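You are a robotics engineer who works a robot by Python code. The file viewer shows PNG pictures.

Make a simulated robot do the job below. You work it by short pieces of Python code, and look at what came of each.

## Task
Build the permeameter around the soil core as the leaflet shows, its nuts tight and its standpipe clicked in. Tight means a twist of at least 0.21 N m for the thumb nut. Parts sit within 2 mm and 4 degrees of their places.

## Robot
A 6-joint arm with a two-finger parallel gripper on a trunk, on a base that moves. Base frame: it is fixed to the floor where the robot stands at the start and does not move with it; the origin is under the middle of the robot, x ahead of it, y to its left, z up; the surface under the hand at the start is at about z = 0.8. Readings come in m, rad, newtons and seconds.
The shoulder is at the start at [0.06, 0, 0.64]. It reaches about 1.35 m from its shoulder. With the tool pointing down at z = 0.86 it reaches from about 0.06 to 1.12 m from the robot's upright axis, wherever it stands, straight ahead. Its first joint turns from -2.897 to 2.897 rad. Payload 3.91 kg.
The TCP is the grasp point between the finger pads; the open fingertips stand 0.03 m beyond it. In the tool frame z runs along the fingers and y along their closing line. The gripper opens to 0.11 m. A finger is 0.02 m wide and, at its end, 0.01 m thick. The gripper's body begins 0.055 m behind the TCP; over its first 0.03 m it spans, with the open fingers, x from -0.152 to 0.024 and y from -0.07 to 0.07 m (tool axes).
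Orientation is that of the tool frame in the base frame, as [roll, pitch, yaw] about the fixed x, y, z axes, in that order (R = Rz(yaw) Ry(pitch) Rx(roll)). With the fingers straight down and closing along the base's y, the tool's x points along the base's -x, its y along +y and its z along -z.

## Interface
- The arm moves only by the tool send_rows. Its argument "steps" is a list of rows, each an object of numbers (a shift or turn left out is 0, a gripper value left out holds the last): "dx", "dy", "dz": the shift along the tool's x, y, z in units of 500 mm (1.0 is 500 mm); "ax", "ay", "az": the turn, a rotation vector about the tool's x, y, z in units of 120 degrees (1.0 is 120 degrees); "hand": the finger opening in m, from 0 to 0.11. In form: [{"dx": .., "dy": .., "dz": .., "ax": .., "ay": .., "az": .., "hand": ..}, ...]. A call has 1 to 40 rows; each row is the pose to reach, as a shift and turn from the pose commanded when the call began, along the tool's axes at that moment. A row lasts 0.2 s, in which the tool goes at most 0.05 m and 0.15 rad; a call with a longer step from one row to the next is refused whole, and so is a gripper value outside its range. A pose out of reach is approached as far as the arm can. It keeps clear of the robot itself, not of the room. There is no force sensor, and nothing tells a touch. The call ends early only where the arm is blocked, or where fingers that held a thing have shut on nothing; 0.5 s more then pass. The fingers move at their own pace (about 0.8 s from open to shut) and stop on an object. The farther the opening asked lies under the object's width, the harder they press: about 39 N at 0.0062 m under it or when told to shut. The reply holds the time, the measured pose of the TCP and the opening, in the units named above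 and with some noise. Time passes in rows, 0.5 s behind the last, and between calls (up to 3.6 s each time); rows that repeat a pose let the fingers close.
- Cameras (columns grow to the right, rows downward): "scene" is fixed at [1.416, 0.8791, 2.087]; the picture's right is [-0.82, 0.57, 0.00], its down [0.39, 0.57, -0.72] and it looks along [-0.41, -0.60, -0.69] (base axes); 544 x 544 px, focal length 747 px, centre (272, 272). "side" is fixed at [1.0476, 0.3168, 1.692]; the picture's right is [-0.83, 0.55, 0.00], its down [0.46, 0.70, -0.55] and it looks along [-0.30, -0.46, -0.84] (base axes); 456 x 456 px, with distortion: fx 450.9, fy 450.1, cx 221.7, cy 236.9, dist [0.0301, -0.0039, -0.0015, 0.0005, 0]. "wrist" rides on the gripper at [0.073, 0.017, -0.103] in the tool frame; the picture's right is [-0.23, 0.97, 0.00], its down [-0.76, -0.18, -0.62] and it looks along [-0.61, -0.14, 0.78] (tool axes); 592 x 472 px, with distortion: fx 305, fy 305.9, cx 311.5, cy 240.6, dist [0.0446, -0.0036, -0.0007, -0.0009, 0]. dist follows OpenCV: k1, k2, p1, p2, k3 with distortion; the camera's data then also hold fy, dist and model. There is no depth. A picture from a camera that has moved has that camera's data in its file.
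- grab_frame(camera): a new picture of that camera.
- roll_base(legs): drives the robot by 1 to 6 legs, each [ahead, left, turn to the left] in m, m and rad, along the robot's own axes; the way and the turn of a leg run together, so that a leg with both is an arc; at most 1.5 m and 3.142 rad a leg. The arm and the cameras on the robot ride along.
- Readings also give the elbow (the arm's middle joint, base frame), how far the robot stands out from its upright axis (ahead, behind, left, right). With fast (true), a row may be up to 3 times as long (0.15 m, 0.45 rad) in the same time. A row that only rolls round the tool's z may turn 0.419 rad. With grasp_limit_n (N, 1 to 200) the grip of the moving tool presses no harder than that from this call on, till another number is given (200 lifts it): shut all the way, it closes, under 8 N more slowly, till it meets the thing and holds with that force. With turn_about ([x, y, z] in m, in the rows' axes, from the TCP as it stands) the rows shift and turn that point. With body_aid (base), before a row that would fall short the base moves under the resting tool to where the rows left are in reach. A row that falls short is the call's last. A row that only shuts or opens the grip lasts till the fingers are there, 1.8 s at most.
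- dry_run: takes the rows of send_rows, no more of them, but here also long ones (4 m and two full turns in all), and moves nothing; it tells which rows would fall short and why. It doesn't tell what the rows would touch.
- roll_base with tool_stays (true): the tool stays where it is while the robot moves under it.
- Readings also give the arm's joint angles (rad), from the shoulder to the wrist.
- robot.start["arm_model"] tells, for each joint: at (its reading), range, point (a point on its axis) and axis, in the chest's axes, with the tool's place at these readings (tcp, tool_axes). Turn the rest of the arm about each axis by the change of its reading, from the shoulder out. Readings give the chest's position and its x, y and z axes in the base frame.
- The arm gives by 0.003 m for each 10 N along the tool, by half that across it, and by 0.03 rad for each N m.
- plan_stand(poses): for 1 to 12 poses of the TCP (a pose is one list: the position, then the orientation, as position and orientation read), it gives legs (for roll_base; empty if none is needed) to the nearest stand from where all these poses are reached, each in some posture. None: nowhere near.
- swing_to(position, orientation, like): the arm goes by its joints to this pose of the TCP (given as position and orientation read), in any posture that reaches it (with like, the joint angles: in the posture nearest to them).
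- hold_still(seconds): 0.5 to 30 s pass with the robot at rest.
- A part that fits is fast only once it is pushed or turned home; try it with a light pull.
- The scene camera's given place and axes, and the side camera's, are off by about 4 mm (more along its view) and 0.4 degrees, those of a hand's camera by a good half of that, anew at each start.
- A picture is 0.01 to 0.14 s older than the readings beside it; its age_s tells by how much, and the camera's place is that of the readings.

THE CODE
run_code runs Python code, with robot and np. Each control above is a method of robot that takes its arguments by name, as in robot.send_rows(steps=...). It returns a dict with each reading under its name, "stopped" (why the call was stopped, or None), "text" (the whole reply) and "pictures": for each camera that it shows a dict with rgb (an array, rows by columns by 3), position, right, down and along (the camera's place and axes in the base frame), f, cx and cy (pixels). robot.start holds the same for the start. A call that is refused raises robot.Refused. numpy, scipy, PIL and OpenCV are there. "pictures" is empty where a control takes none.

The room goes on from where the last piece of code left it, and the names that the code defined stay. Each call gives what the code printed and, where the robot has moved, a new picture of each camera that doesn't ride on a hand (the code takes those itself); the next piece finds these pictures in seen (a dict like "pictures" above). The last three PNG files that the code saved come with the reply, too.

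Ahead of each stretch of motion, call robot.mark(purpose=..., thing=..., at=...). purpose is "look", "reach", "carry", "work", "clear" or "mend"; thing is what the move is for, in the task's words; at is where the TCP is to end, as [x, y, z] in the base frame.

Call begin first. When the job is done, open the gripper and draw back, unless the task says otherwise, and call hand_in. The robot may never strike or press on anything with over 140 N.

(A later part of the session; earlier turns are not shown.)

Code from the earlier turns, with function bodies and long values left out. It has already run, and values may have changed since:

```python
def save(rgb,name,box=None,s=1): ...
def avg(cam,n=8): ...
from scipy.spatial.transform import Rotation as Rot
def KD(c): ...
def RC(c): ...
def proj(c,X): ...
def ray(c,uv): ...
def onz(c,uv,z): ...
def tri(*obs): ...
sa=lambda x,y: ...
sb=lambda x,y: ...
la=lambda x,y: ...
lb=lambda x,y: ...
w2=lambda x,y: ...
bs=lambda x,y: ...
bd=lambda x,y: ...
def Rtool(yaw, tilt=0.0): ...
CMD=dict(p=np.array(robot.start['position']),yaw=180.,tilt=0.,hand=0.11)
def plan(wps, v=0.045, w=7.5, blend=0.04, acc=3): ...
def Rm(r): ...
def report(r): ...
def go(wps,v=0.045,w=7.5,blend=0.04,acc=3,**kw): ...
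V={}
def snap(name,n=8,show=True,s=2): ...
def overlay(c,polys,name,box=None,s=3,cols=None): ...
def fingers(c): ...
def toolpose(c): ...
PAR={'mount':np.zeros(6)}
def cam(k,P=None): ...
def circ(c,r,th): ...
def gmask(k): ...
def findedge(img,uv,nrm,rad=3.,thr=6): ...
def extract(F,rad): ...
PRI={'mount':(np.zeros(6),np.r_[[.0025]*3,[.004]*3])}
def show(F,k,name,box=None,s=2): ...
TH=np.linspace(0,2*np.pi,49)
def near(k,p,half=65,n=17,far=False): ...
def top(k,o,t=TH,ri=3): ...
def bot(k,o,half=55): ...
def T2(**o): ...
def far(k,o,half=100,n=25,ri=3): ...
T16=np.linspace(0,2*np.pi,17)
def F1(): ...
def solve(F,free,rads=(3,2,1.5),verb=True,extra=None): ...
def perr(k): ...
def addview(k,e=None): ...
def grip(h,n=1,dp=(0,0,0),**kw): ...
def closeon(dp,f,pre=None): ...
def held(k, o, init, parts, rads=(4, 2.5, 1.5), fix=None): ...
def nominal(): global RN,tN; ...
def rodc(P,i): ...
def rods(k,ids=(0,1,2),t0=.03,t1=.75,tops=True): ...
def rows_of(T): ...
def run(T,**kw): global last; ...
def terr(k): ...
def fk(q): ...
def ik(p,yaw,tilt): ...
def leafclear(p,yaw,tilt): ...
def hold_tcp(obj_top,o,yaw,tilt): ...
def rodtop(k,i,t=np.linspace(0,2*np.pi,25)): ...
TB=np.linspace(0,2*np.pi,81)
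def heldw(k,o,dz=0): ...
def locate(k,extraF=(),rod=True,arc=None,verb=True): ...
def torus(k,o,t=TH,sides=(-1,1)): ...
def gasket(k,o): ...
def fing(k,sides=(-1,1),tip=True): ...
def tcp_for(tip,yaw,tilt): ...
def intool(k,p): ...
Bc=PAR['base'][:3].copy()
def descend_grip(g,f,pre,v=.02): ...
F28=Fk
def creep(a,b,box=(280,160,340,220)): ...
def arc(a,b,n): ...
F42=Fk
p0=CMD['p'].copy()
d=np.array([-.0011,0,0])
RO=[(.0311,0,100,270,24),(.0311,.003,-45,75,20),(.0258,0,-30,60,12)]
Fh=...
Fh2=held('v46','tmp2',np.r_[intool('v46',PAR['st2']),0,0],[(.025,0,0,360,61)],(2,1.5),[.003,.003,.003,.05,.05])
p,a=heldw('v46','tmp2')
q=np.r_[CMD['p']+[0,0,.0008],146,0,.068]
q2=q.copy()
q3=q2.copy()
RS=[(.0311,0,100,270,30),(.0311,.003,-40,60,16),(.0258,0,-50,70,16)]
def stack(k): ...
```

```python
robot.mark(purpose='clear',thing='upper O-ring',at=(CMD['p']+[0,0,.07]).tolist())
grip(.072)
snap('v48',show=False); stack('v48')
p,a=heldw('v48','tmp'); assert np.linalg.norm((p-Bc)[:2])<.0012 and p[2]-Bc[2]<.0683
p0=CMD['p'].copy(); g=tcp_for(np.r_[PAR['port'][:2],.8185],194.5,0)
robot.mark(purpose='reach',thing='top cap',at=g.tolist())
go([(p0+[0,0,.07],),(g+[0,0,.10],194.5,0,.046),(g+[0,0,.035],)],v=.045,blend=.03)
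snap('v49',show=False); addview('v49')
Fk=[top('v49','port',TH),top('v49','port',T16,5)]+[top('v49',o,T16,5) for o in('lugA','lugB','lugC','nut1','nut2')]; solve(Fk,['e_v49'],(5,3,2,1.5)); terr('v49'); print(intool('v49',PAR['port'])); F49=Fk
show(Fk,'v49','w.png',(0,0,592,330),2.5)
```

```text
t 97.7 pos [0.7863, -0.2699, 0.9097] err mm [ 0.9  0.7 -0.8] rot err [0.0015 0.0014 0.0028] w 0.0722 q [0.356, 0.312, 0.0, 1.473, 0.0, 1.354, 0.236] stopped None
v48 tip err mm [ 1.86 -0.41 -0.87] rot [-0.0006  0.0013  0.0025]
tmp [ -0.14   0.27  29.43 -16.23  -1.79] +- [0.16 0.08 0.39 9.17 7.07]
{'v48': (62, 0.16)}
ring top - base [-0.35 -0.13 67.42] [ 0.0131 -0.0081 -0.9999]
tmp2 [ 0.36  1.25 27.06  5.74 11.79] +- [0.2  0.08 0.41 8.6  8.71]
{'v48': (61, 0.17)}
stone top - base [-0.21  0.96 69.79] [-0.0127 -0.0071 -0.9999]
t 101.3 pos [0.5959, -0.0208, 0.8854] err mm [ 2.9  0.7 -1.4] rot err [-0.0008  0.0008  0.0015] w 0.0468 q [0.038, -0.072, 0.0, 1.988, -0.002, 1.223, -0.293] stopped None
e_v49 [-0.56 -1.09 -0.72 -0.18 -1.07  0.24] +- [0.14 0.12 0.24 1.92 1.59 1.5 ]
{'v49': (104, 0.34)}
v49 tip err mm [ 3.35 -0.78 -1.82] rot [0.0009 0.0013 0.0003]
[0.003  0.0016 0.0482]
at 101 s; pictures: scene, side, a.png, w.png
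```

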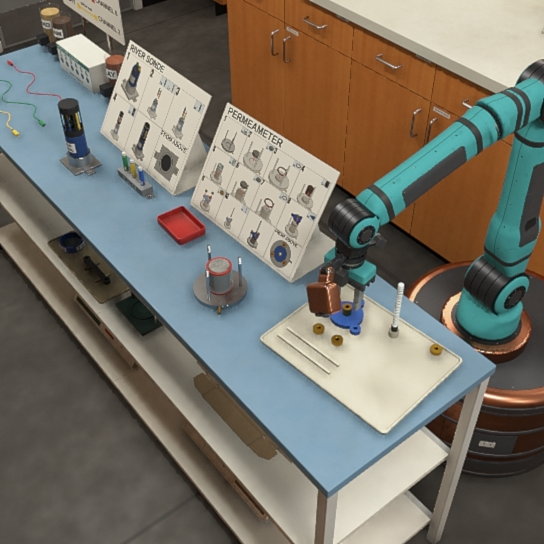

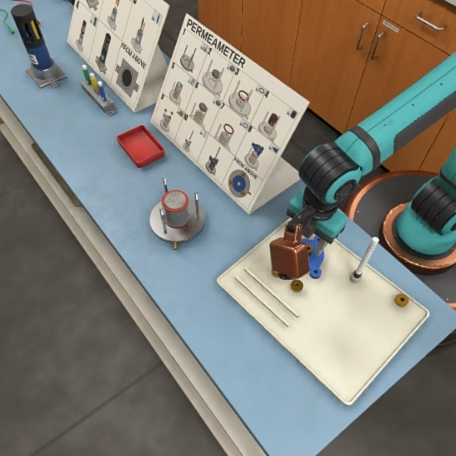

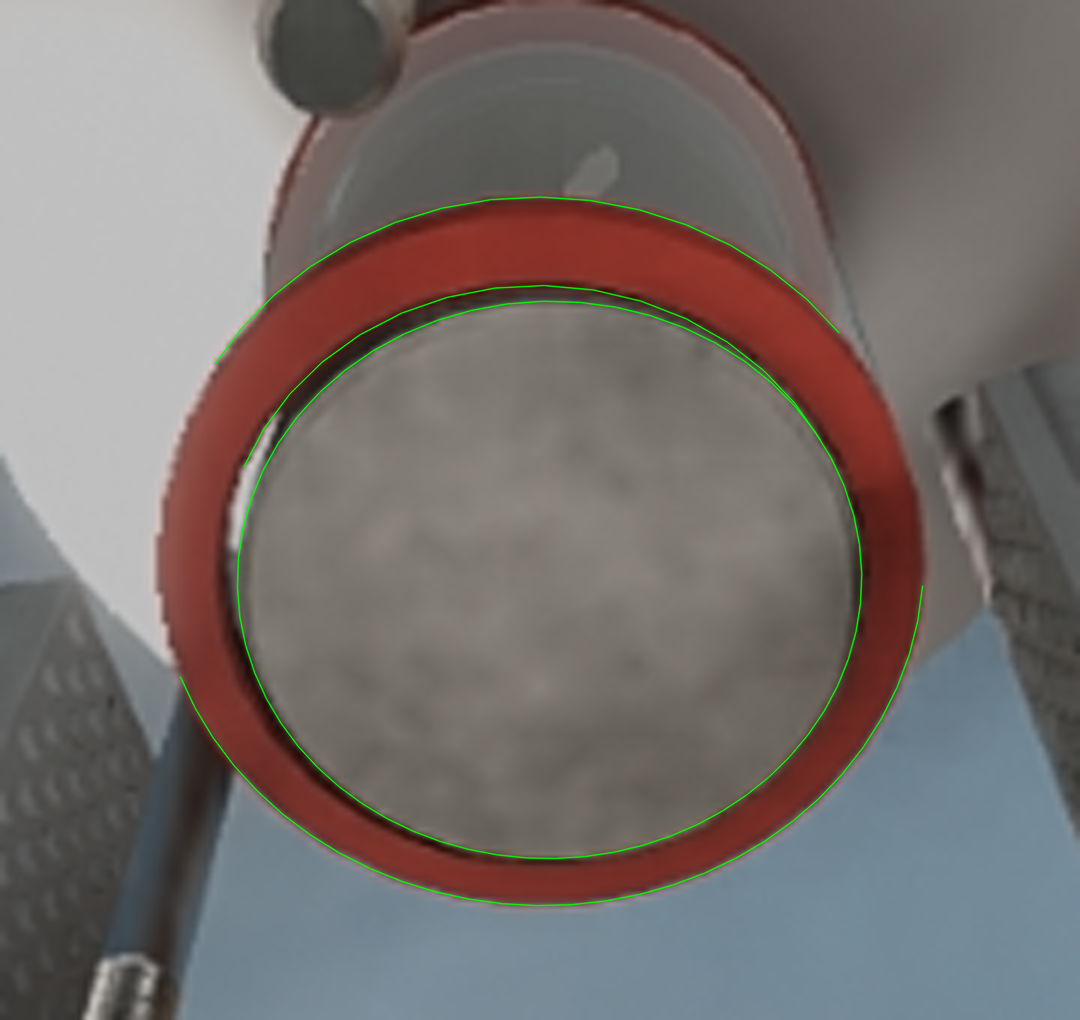

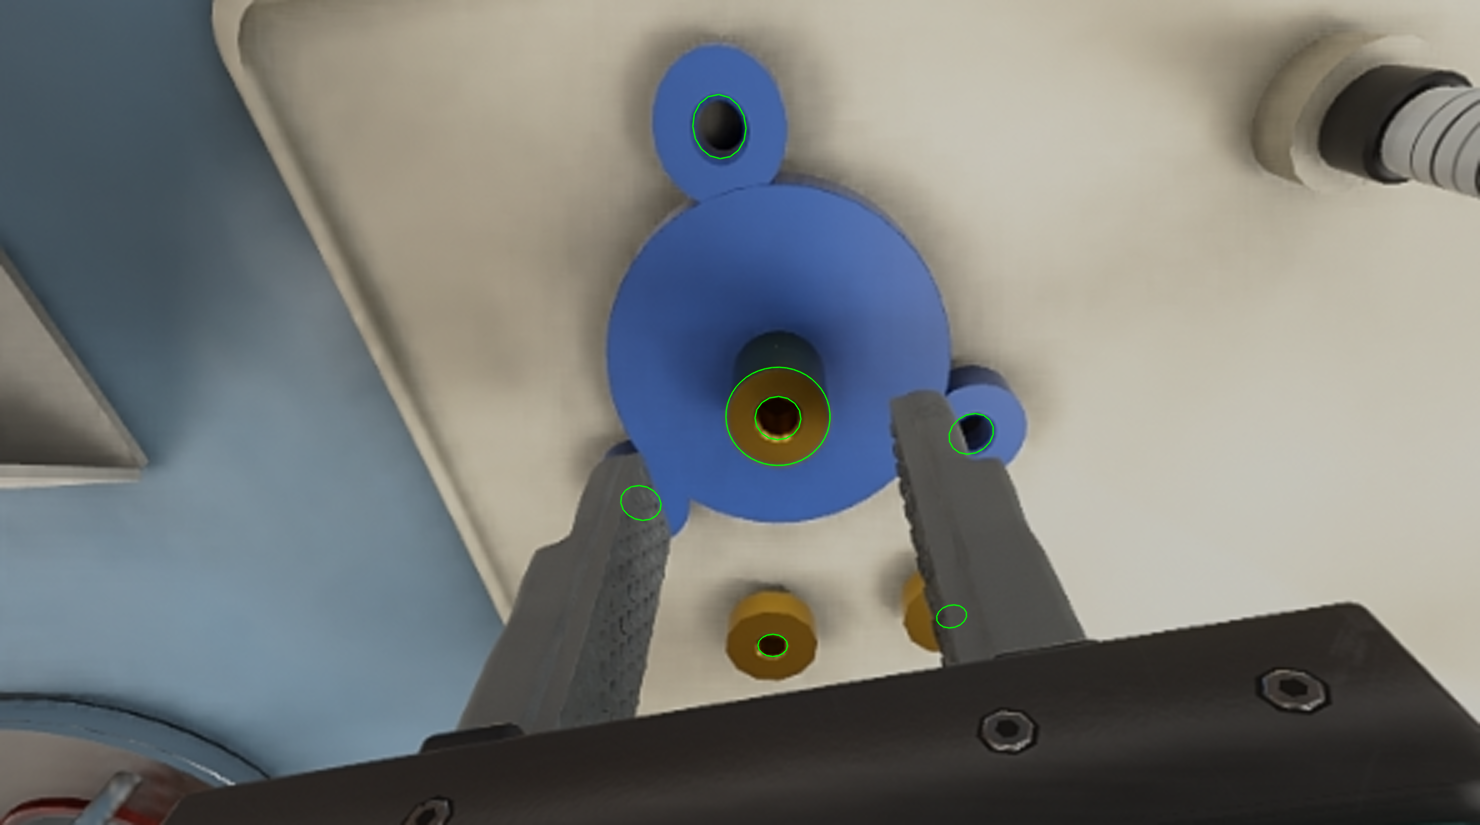

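```python
PAR['cap']=np.r_[PAR['port'][:2],.8145,np.radians(194.5)/20]; PAR['capd']=np.array([.039,.0132,.011,.0223])
def capF(k):
    out=[]
    for i in range(3):
        a=PAR['cap'][3]*20+i*2*np.pi/3
        def fn(P,c,t,i=i):
            a=P['cap'][3]*20+i*2*np.pi/3; return circ(P['cap'][:3]+.05*np.array([np.cos(a),np.sin(a),0]),P['capd'][1],t)
        cc=cam(k)['position']
        def vis(fn,t):
            X=fn(PAR,None,t); return t[((cc-X)[:,:2]*np.c_[np.cos(t),np.sin(t)]).sum(1)<0]
        t=vis(fn,a+arc(-125,125,26))
        if len(t)>2: out.append((k,fn,t,True))
        fn2=lambda P,c,t:circ(P['cap'],P['capd'][0],t); t=vis(fn2,a+arc(22,98,16))
        if len(t)>2: out.append((k,fn2,t,True))
    out.append((k,lambda P,c,t:circ(P['cap'][:3]+[0,0,P['capd'][3]],P['capd'][2],t),np.linspace(0,2*np.pi,25),True))
    return out
FC=sum([capF(k) for k in('v1','v2','v28','v42','v49')],[])
solve(FC+F28+F42+[top('v49','nut1',T16,5)],['cap','capd','e_v49','e_v28','e_v42']); e=terr('v49'); print(np.degrees(PAR['cap'][3]*20))
g=tcp_for(PAR['cap'][:3]+[0,0,.0035],194.5,0)-e*[.8,.8,.5]
descend_grip(g,15,.034,v=.018)
snap('v50',show=False)
# held cap: top-face centre (3), rotation vector (3)
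def capH(k,o='hk',ids=(0,1,2)):
    def W(P,c,X): return c['tp']+(X@Rot.from_rotvec(P[o][3:]).as_matrix().T+P[o][:3])@c['tR'].T
    out=[]; d=PAR['capd']
    for i in ids:
        a=i*2*np.pi/3; out.append((k,lambda P,c,t,a=a:W(P,c,circ([.05*np.cos(a),.05*np.sin(a),0],d[1],t)),a+arc(-125,125,30),True))
    for i in range(3): out.append((k,lambda P,c,t:W(P,c,circ([0,0,0],d[0],t)),i*2*np.pi/3+arc(22,98,16),True))
    out.append((k,lambda P,c,t:W(P,c,circ([0,0,-d[3]],d[2],t)),np.linspace(0,2*np.pi,33),True))
    return out
PAR['hk']=np.array([0,0,.030,0,0,0.]); PRI['hk']=(PAR['hk'].copy(),np.array([.005,.005,.005,.005,.005,.03]))
Fh=capH('v50'); solve(Fh,['hk'],(5,3,2,1.5)); show(Fh,'v50','w.png',(180,20,440,270),5)
```

```text
cap [593.   -21.43 814.52 169.72] +- [0.06 0.09 0.15 0.05]
capd [40.04 13.01 11.   22.37] +- [0.07 0.05 0.05 0.13]
e_v49 [-0.68 -1.08 -0.52 -0.92 -0.64  0.12] +- [0.16 0.15 0.24 1.75 1.58 1.33]
e_v28 [-0.57  1.05  1.07 -0.38  1.43 -1.85] +- [0.11 0.09 0.18 0.87 0.89 0.58]
e_v42 [ 0.34 -0.12  0.77 -0.73  0.91  1.76] +- [0.1  0.1  0.18 1.37 1.36 0.9 ]
{'v1': (103, 0.08), 'v2': (91, 0.12), 'v28': (224, 0.13), 'v42': (124, 0.14), 'v49': (94, 0.11)}
v49 tip err mm [ 3.22 -0.79 -1.63] rot [0.0002 0.0017 0.0001]
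194.48091735554067
t 103.5 pos [0.5913, -0.0189, 0.8512] err mm [ 0.9  1.9 -0.9] rot err [-0.0018 -0.0036 -0.0015] w 0.0218 q [0.035, -0.065, 0.0, 2.047, -0.002, 1.152, -0.29] stopped None
hk [-1.51  0.02 35.99 -4.2   4.16 -1.44] +- [0.05 0.04 0.11 2.61 2.36 1.04]
{'v50': (111, 0.11)}
at 104 s; pictures: scene, side, w.png
```

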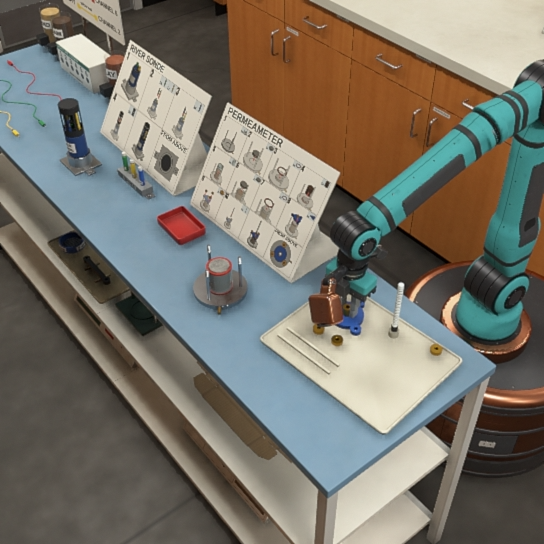

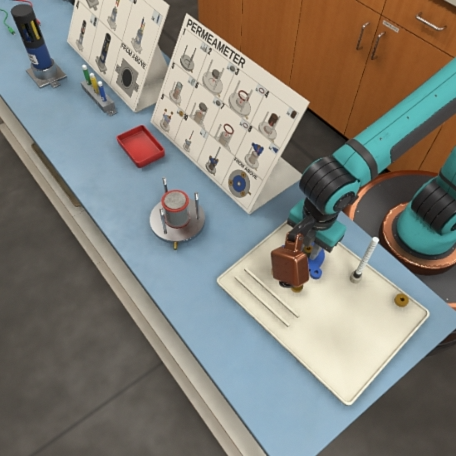

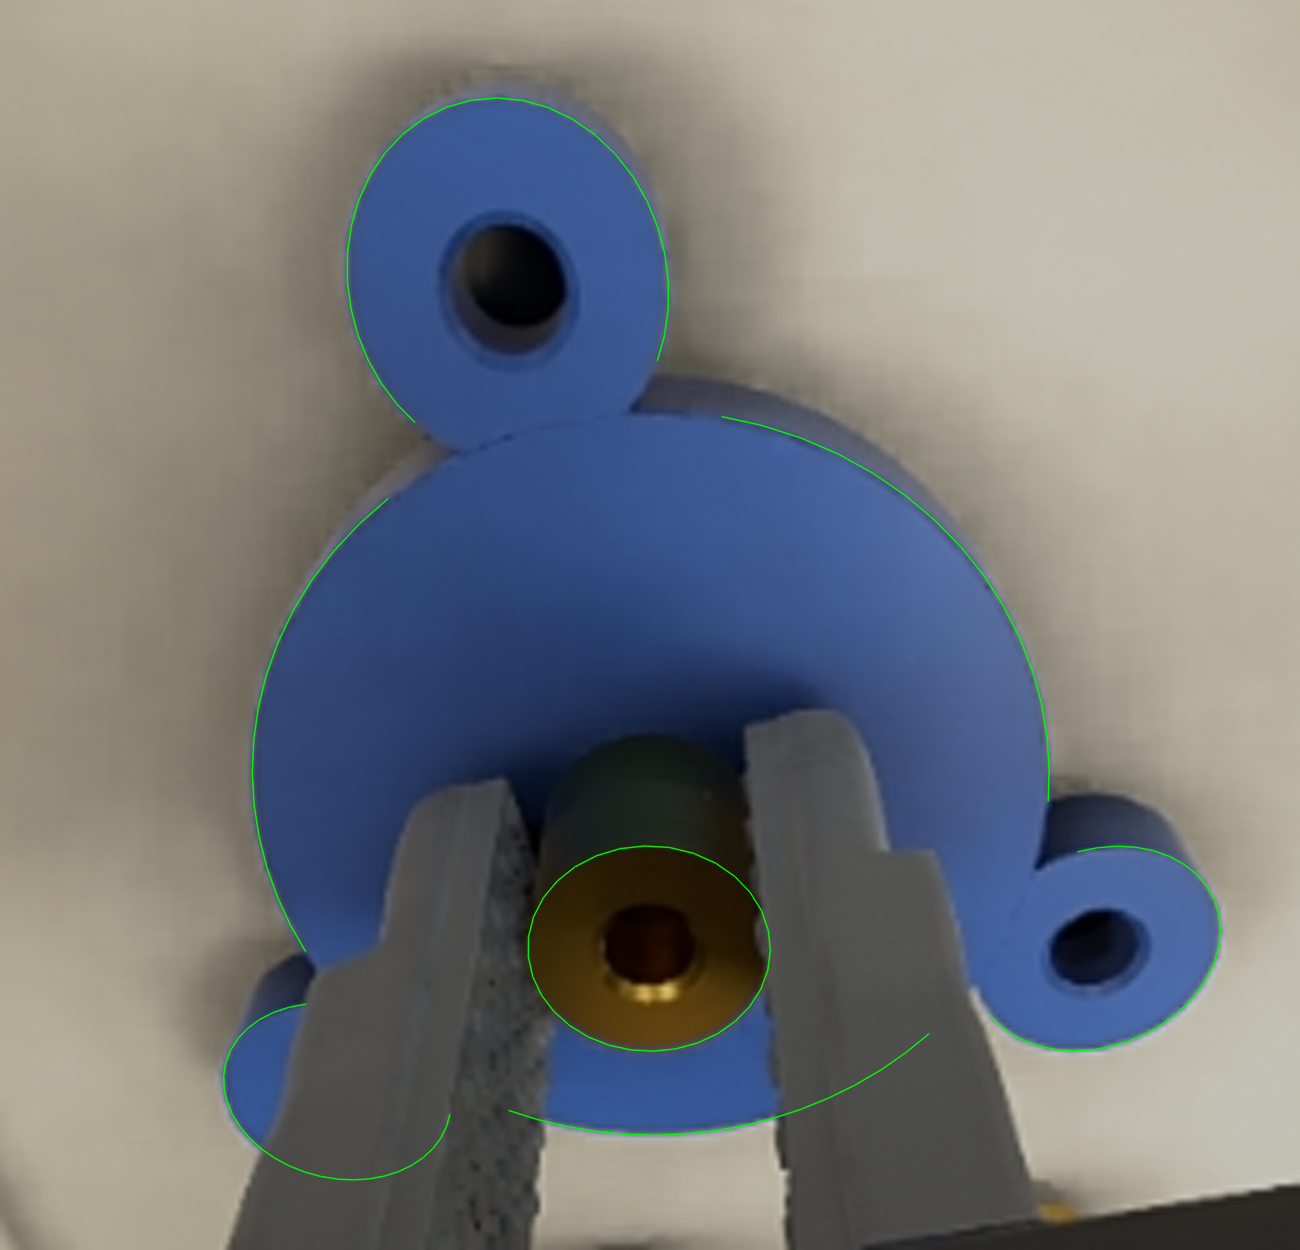

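```python
yb=np.degrees(PAR['base'][4]*20); print(yb)
robot.mark(purpose='carry',thing='top cap',at=hold_tcp(Bc+[0,0,.08],'hk',yb,0).tolist())
EB=np.array([.0017,0,-.001]); h=hold_tcp(Bc+[0,0,.0964+.012+.007],'hk',yb,0)-EB
go([(CMD['p']+[0,0,.11],),([h[0],h[1],1.0],yb),(h,)],v=.035,blend=.028)
snap('v51',show=False); Fh=capH('v51'); solve(Fh,['hk'],(3,2,1.5)); addview('v51')
Fk=[top('v51','base',TB),rodtop('v51',0),rodtop('v51',2)]+rods('v51',tops=False)
show(Fh+Fk,'v51','w.png',(180,0,440,270),5); save(V['v51']['rgb'],'a.png',(180,0,440,270),5)
```

```text
145.94111772504502
t 107.6 pos [0.7854, -0.2672, 0.9644] err mm [ 0.5  2.7 -0.8] rot err [-0.0006 -0.002  -0.0002] w 0.0218 q [0.354, 0.297, 0.0, 1.393, 0.002, 1.443, 0.241] stopped None
hk [-1.53  0.02 35.97 -5.14  2.41 -1.57] +- [0.06 0.05 0.13 2.71 2.35 1.12]
{'v51': (111, 0.17)}
at 108 s; pictures: scene, side, w.png, a.png
```

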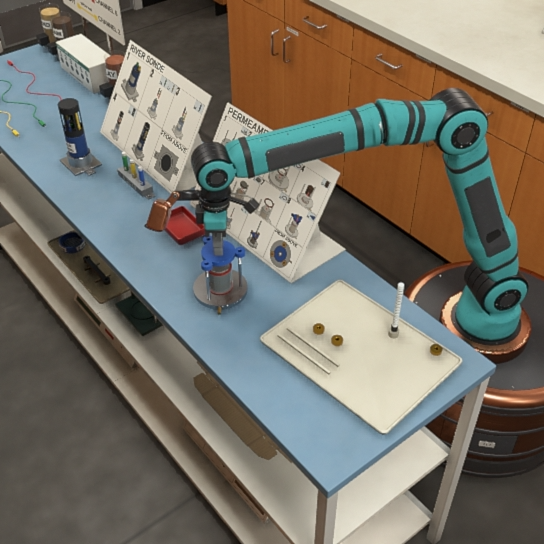

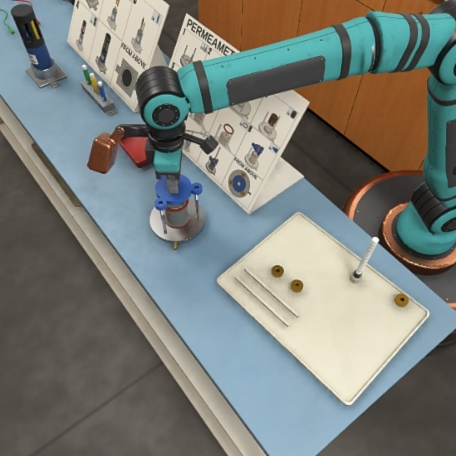

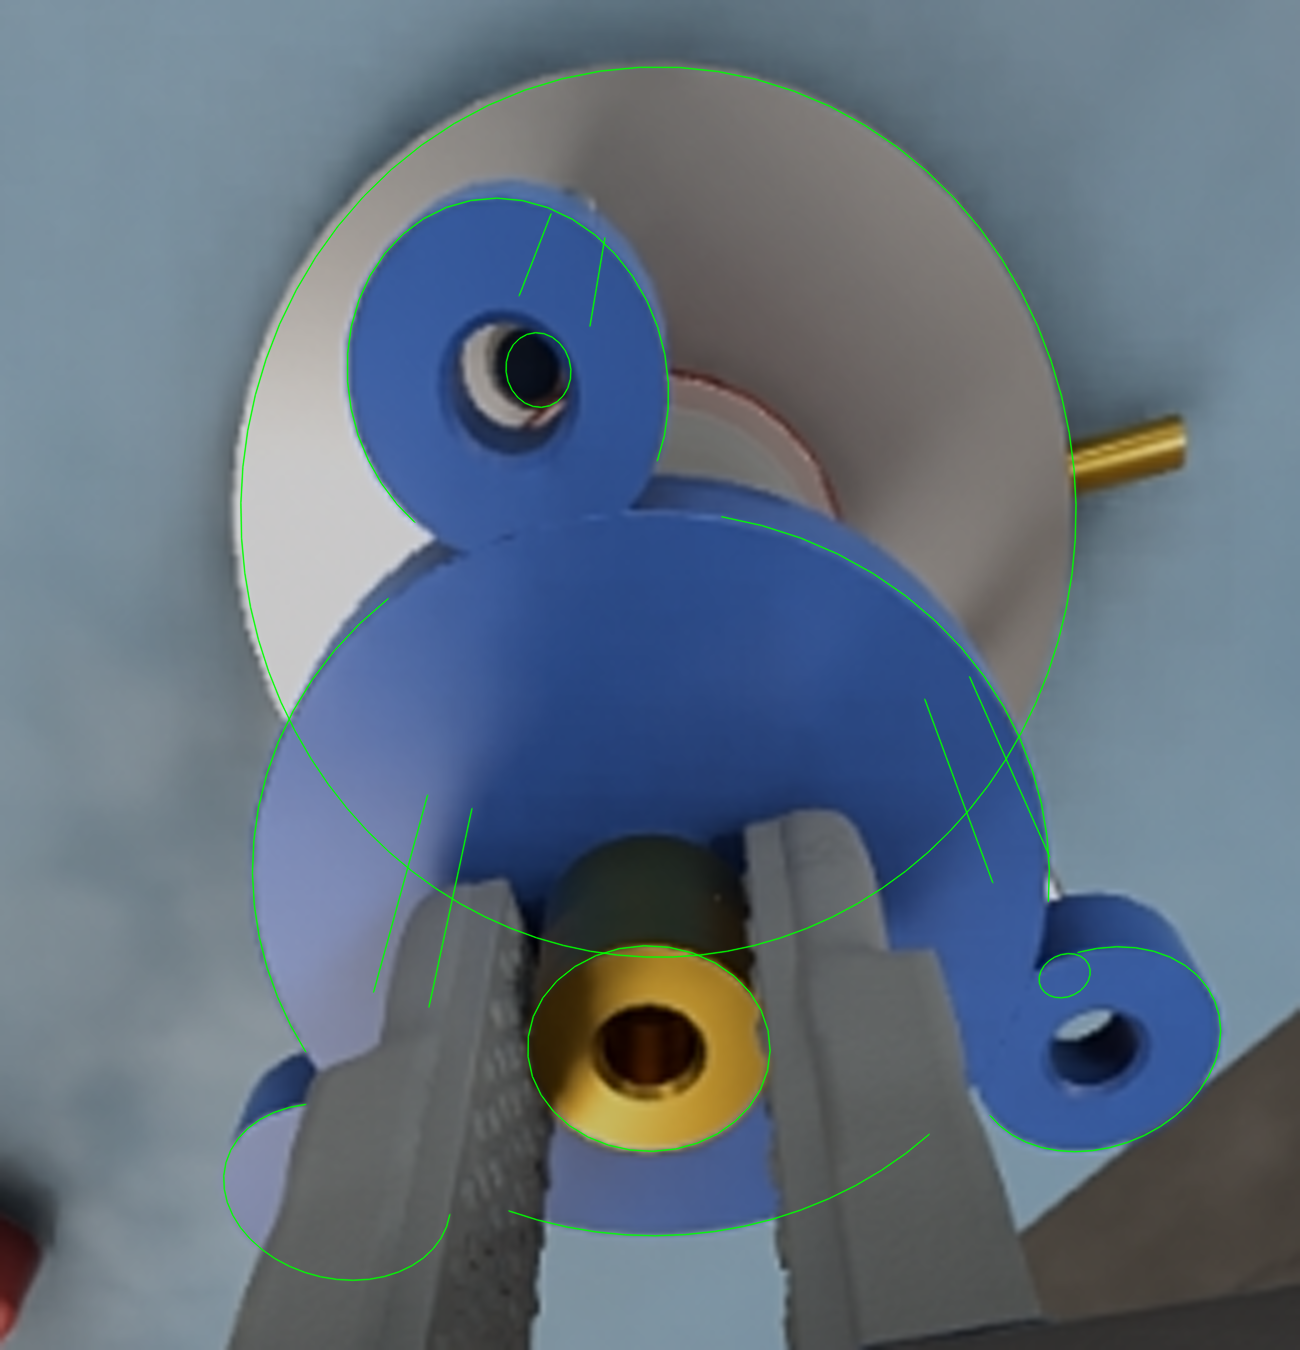

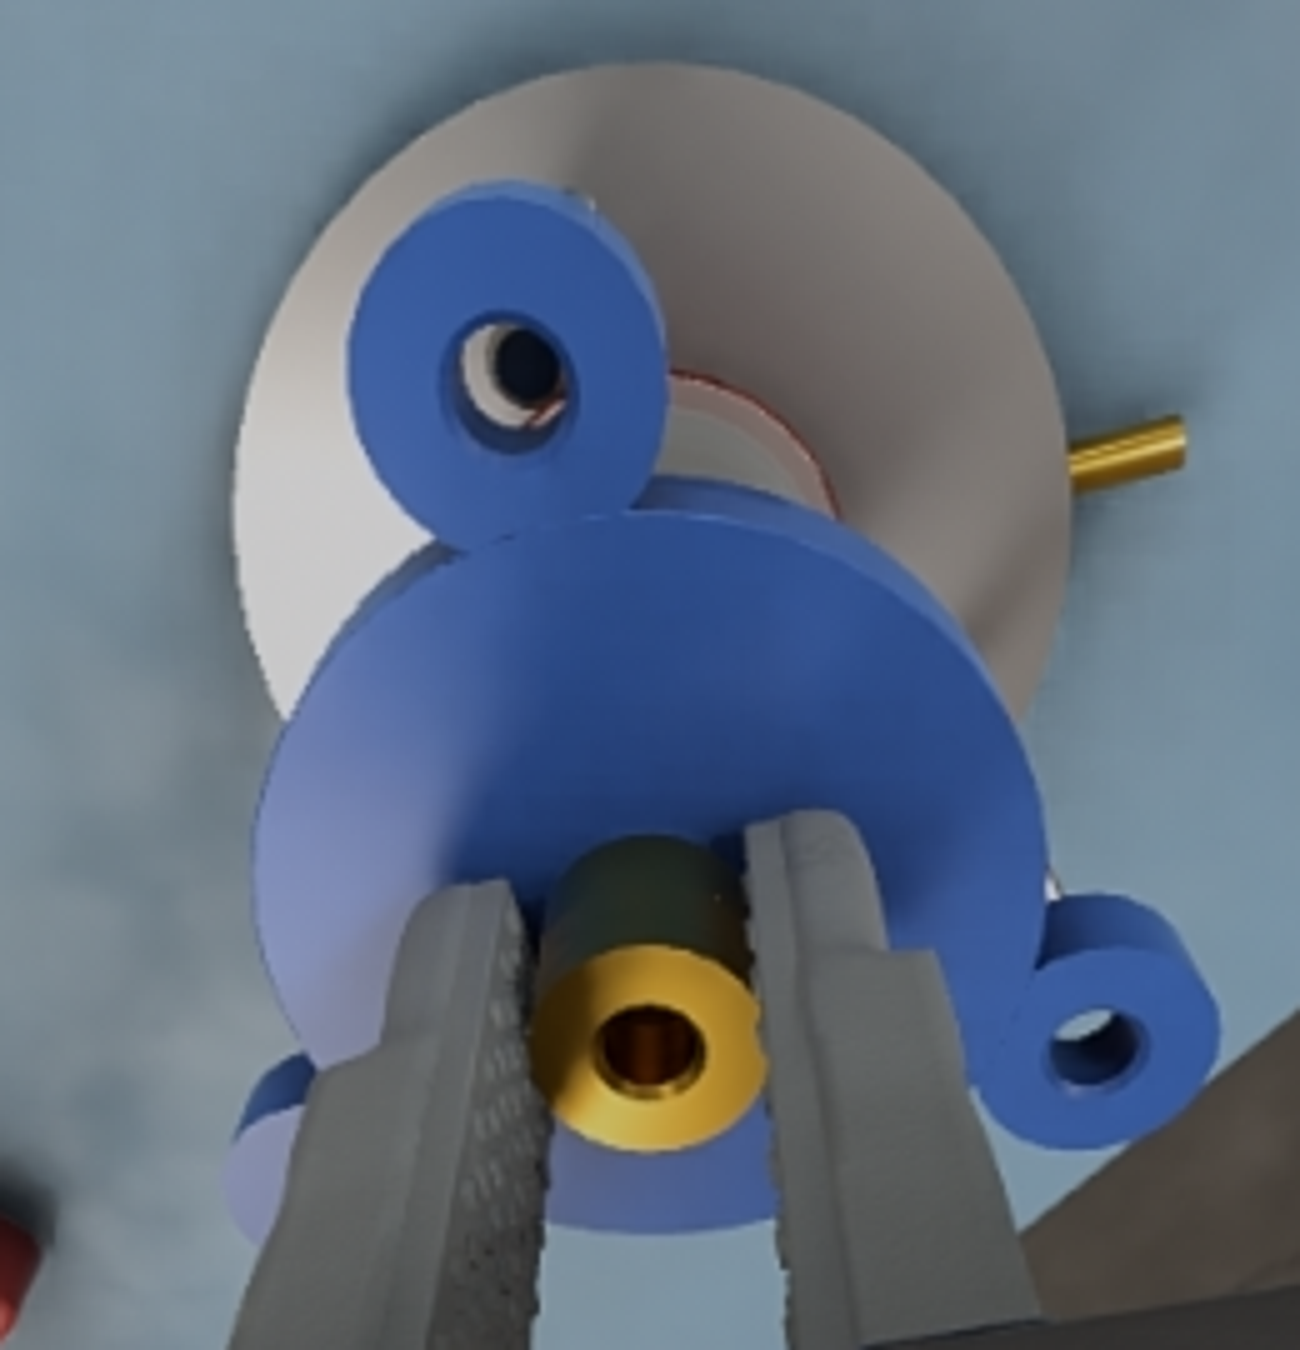

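```python
def capoff(k,fit=True):
    if fit: solve(capH(k),['hk'],(3,2,1.5))
    addview(k); Fk=[top(k,'base',arc(25,245,50)),rodtop(k,0)]; solve(Fk,['e_'+k],(3,2,1.5)); terr(k)
    c=cam(k); R=Rot.from_rotvec(PAR['hk'][3:]).as_matrix(); W=lambda X:c['tp']+c['tR']@(R@np.array(X)+PAR['hk'][:3])
    for i in range(3):
        a=-i*2*np.pi/3; print('hole',i,((W([.05*np.cos(a),.05*np.sin(a),.012])-rodc(PAR,i))*1e3).round(2))
    print('centre bottom',((W([0,0,.012])-Bc)*1e3).round(2))
    show(capH(k)+Fk,k,'w.png',(180,0,440,270),4.5)
capoff('v51',False)
```

```text
e_v51 [ 0.92  0.54 -0.51 -1.65 -0.31 -1.13] +- [0.14 0.17 0.33 1.18 1.02 1.83]
{'v51': (70, 0.11)}
v51 tip err mm [ 0.48  1.07 -1.04] rot [-0.0011 -0.0047 -0.0018]
hole 0 [ -1.1    1.11 103.28]
hole 1 [ -1.12   1.1  103.15]
hole 2 [ -1.1    1.09 103.74]
centre bottom [ -1.11   1.1  103.39]
at 108 s; pictures: w.png
```

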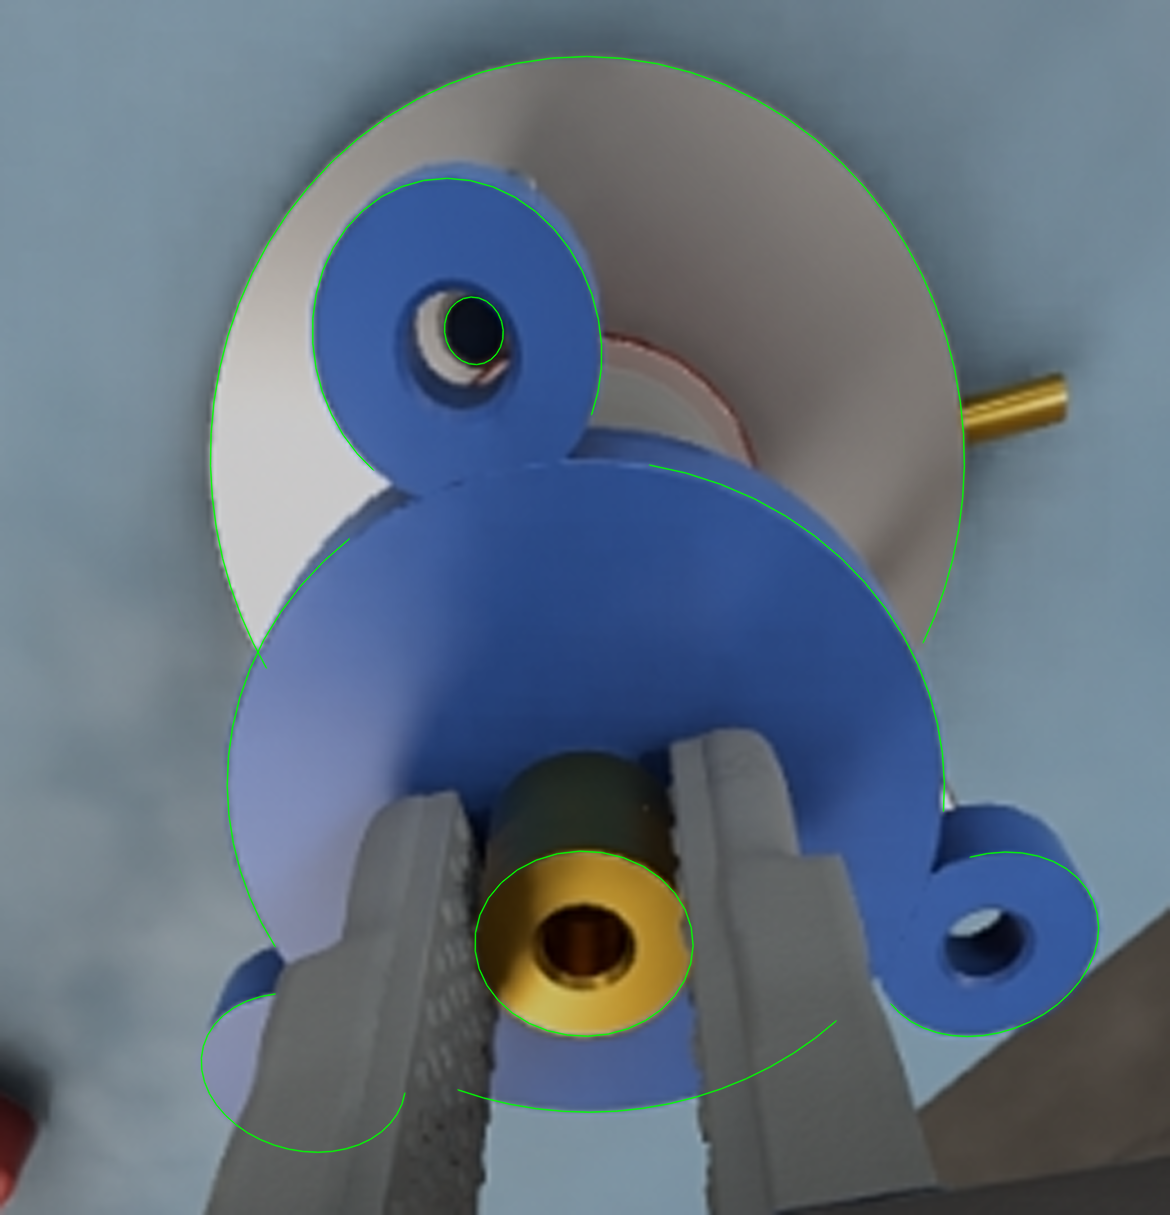

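```python
p0=CMD['p'].copy(); d=np.array([.0008,-.0010,0])
go([(p0+d+[0,0,-.004],),(p0+d+[0,0,-.022],)],v=.005,blend=.002,acc=2)
snap('v52',show=False); capoff('v52')
```

```text
t 109.1 pos [0.7862, -0.2709, 0.942] err mm [ 0.5 -0.  -1.2] rot err [ 0.0021 -0.0015 -0.0002] w 0.0218 q [0.358, 0.304, 0.0, 1.422, 0.003, 1.408, 0.237] stopped None
hk [-1.52  0.02 36.01 -3.88  3.7  -1.56] +- [0.06 0.05 0.13 2.64 2.25 1.18]
{'v52': (110, 0.17)}
e_v52 [-0.5  -1.21 -0.1  -2.5   1.52 -1.  ] +- [0.1  0.13 0.29 1.05 0.88 1.82]
{'v52': (73, 0.09)}
v52 tip err mm [ 1.18 -0.18  0.03] rot [ 0.0027 -0.0034 -0.0017]
hole 0 [ 0.34 -1.07 82.53]
hole 1 [ 0.33 -1.07 82.01]
hole 2 [ 0.34 -1.08 82.71]
centre bottom [ 0.34 -1.07 82.42]
at 109 s; pictures: scene, side, w.png
```

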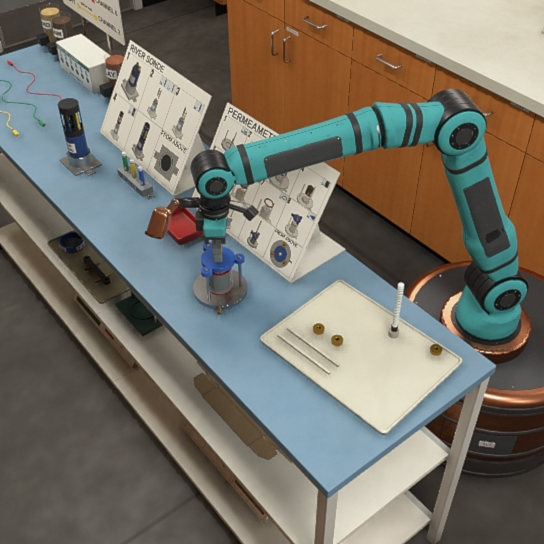

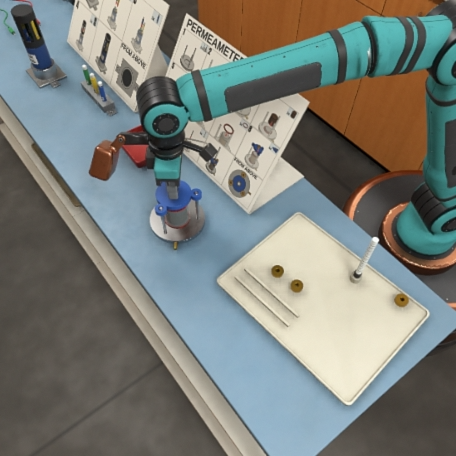

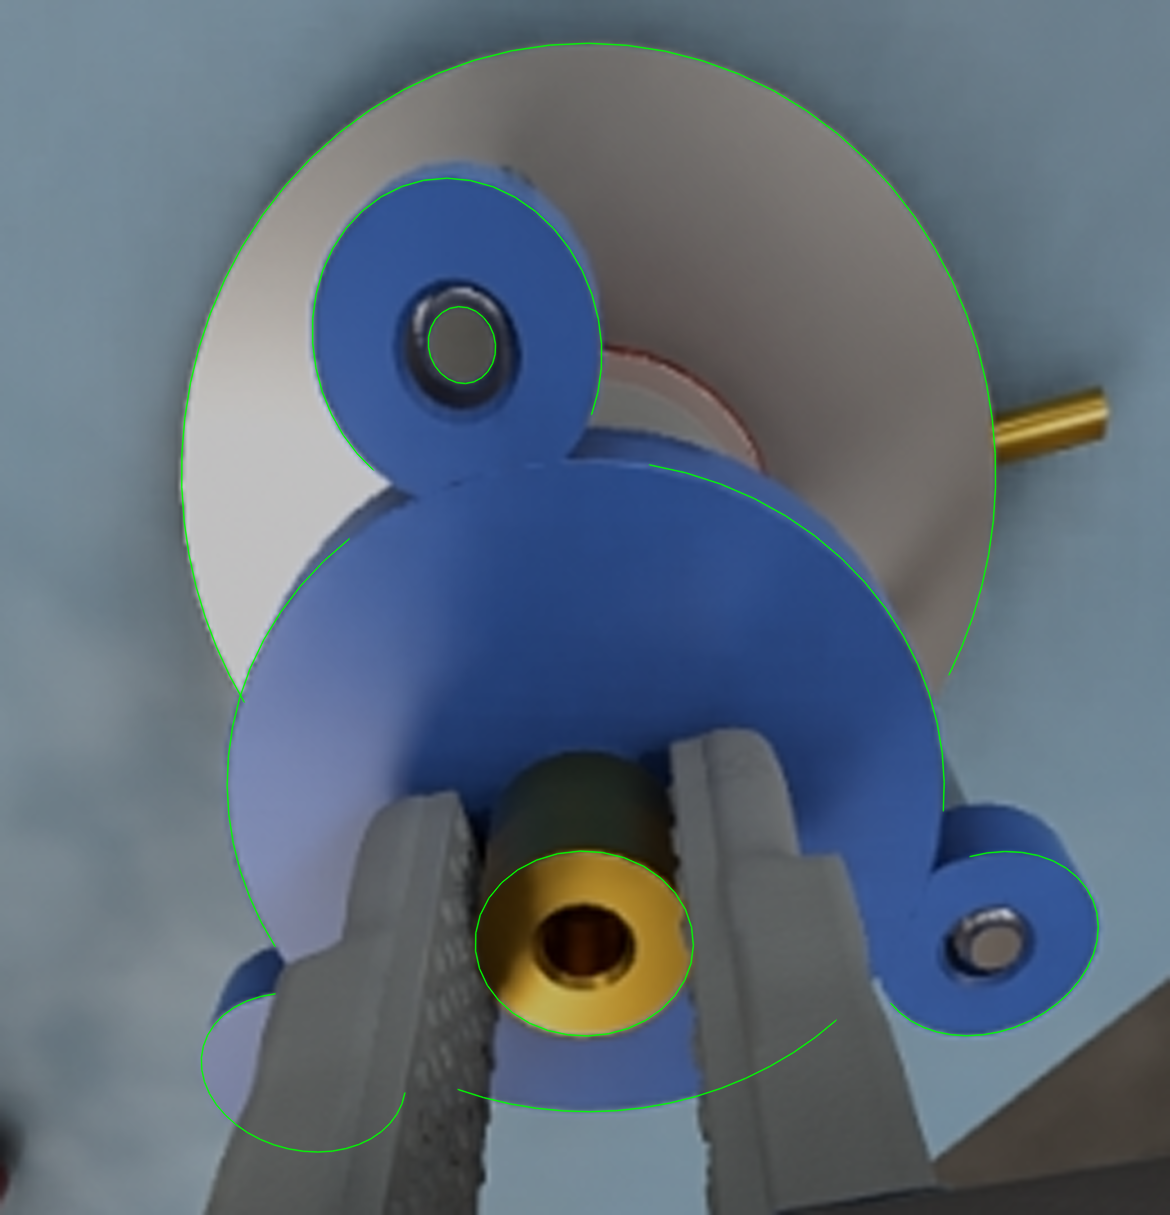

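```python
p0=CMD['p'].copy(); d=np.array([-.0004,.0010,0])
go([(p0+d+[0,0,-.005],),(p0+d+[0,0,-.0138],)],v=.004,blend=.002,acc=2)
snap('v53',show=False); capoff('v53')
```

```text
t 110.3 pos [0.7846, -0.2693, 0.9303] err mm [-0.7  0.6  0.9] rot err [ 0.001  -0.0031 -0.0002] w 0.0218 q [0.356, 0.304, 0.0, 1.447, 0.003, 1.384, 0.239] stopped None
hk [-1.55  0.02 36.03 -4.5   2.79 -2.08] +- [0.06 0.05 0.13 2.73 2.35 1.18]
{'v53': (106, 0.2)}
e_v53 [ 1.18 -1.26  0.21  0.23  0.4   0.01] +- [0.09 0.12 0.26 1.07 0.86 1.82]
{'v53': (75, 0.11)}
v53 tip err mm [ 0.8  -0.23  0.45] rot [ 0.0012 -0.004  -0.001 ]
hole 0 [-0.43 -0.22 69.03]
hole 1 [-0.35 -0.18 68.68]
hole 2 [-0.42 -0.13 69.35]
centre bottom [-0.4  -0.17 69.02]
at 110 s; pictures: scene, side, w.png
```

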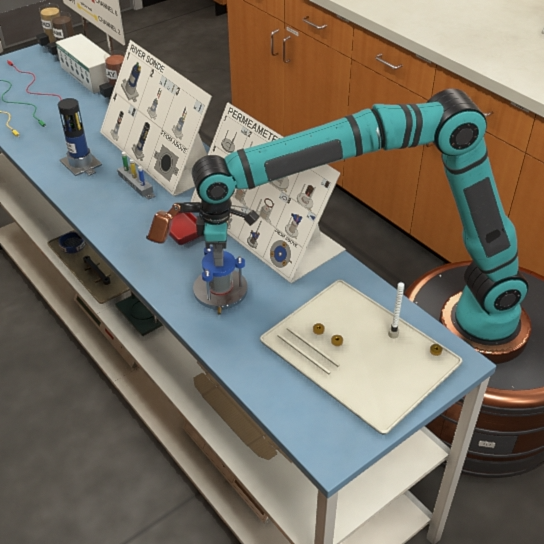

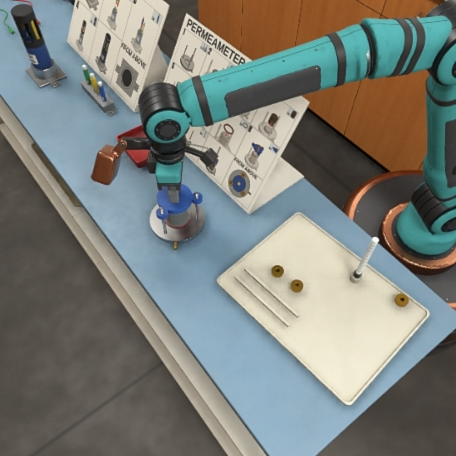

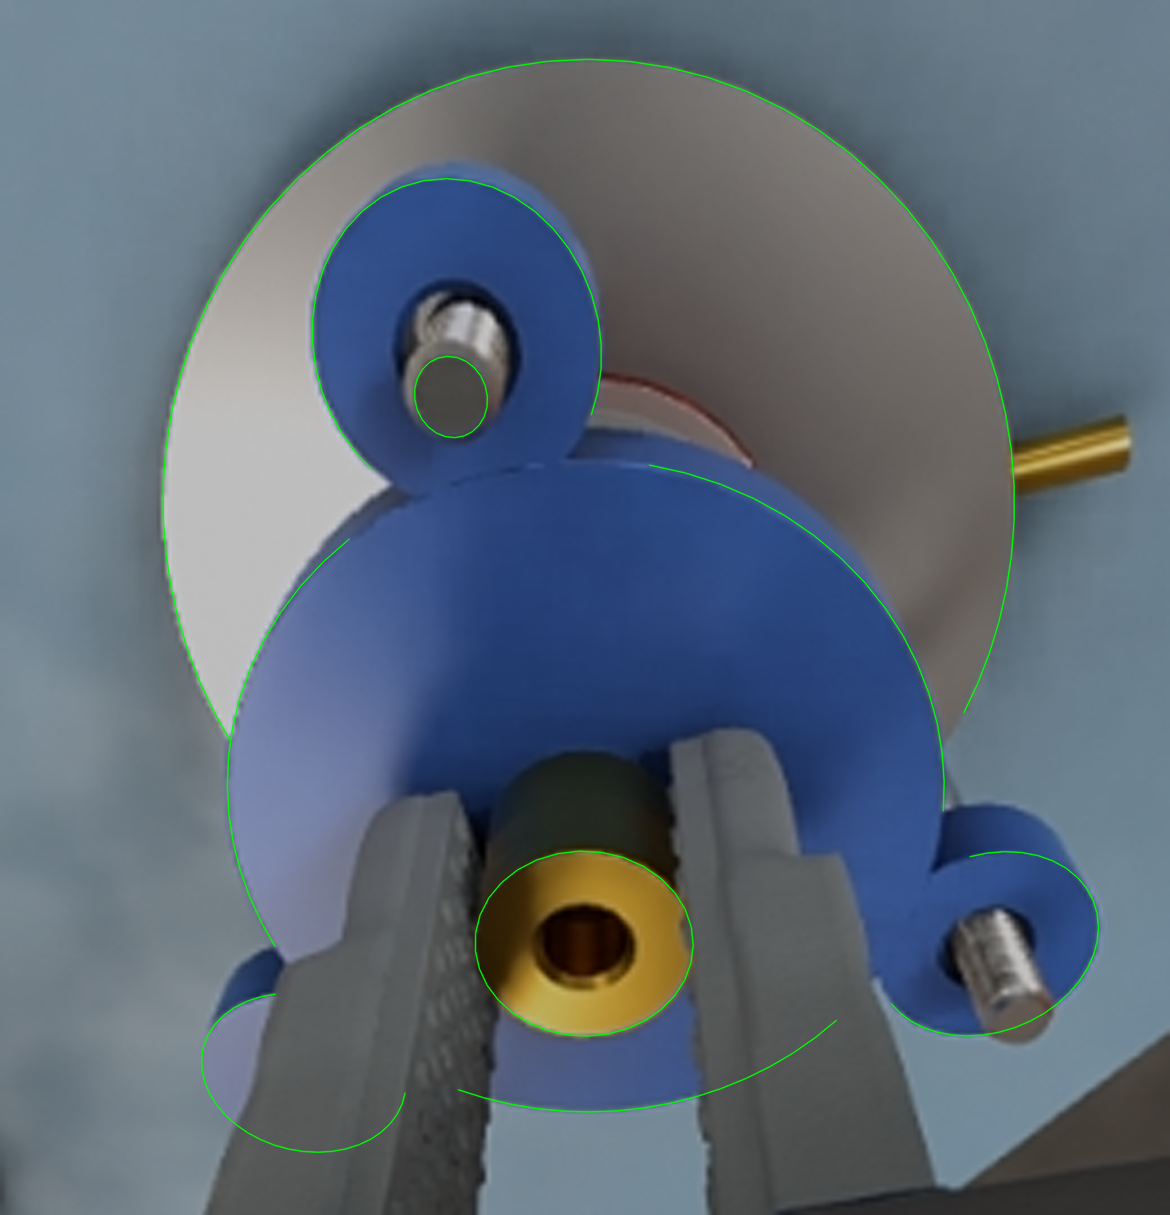

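```python
q=np.r_[CMD['p']+[.0001,.0001,-.0022],CMD['yaw'],0,0]; q2=q.copy(); q2[5]=.036
run(np.array([q,q,q2]))
snap('v54',show=False); PRI['hk']=(PAR['hk'].copy(),np.array([.005,.005,.005,.03,.03,.03])); capoff('v54')
D=avg('side',8); save(D['rgb'],'a.png',(140,165,220,255),12); S=avg('scene',8); save(S['rgb'],'b.png',(180,230,265,325),12)
```

```text
t 111.3 pos [0.786, -0.2681, 0.9267] err mm [ 0.6  1.7 -0.5] rot err [-0.0012 -0.0028 -0.0002] w 0.0359 q [0.354, 0.304, 0.0, 1.454, -0.002, 1.375, 0.241] stopped None
hk [-1.97 -0.59 34.11 -5.02  4.39 -2.68] +- [0.06 0.04 0.12 2.66 2.36 1.18]
{'v54': (118, 0.16)}
e_v54 [ 0.2  -0.24  0.24 -0.23  1.57 -0.57] +- [0.09 0.12 0.26 1.07 0.89 1.82]
{'v54': (75, 0.13)}
v54 tip err mm [ 0.7   0.33 -0.46] rot [-0.0048 -0.0037 -0.0018]
hole 0 [-0.45 -0.37 67.77]
hole 1 [-0.38 -0.33 67.73]
hole 2 [-0.44 -0.29 68.01]
centre bottom [-0.42 -0.33 67.83]
at 111 s; pictures: scene, side, w.png, a.png, b.png
```

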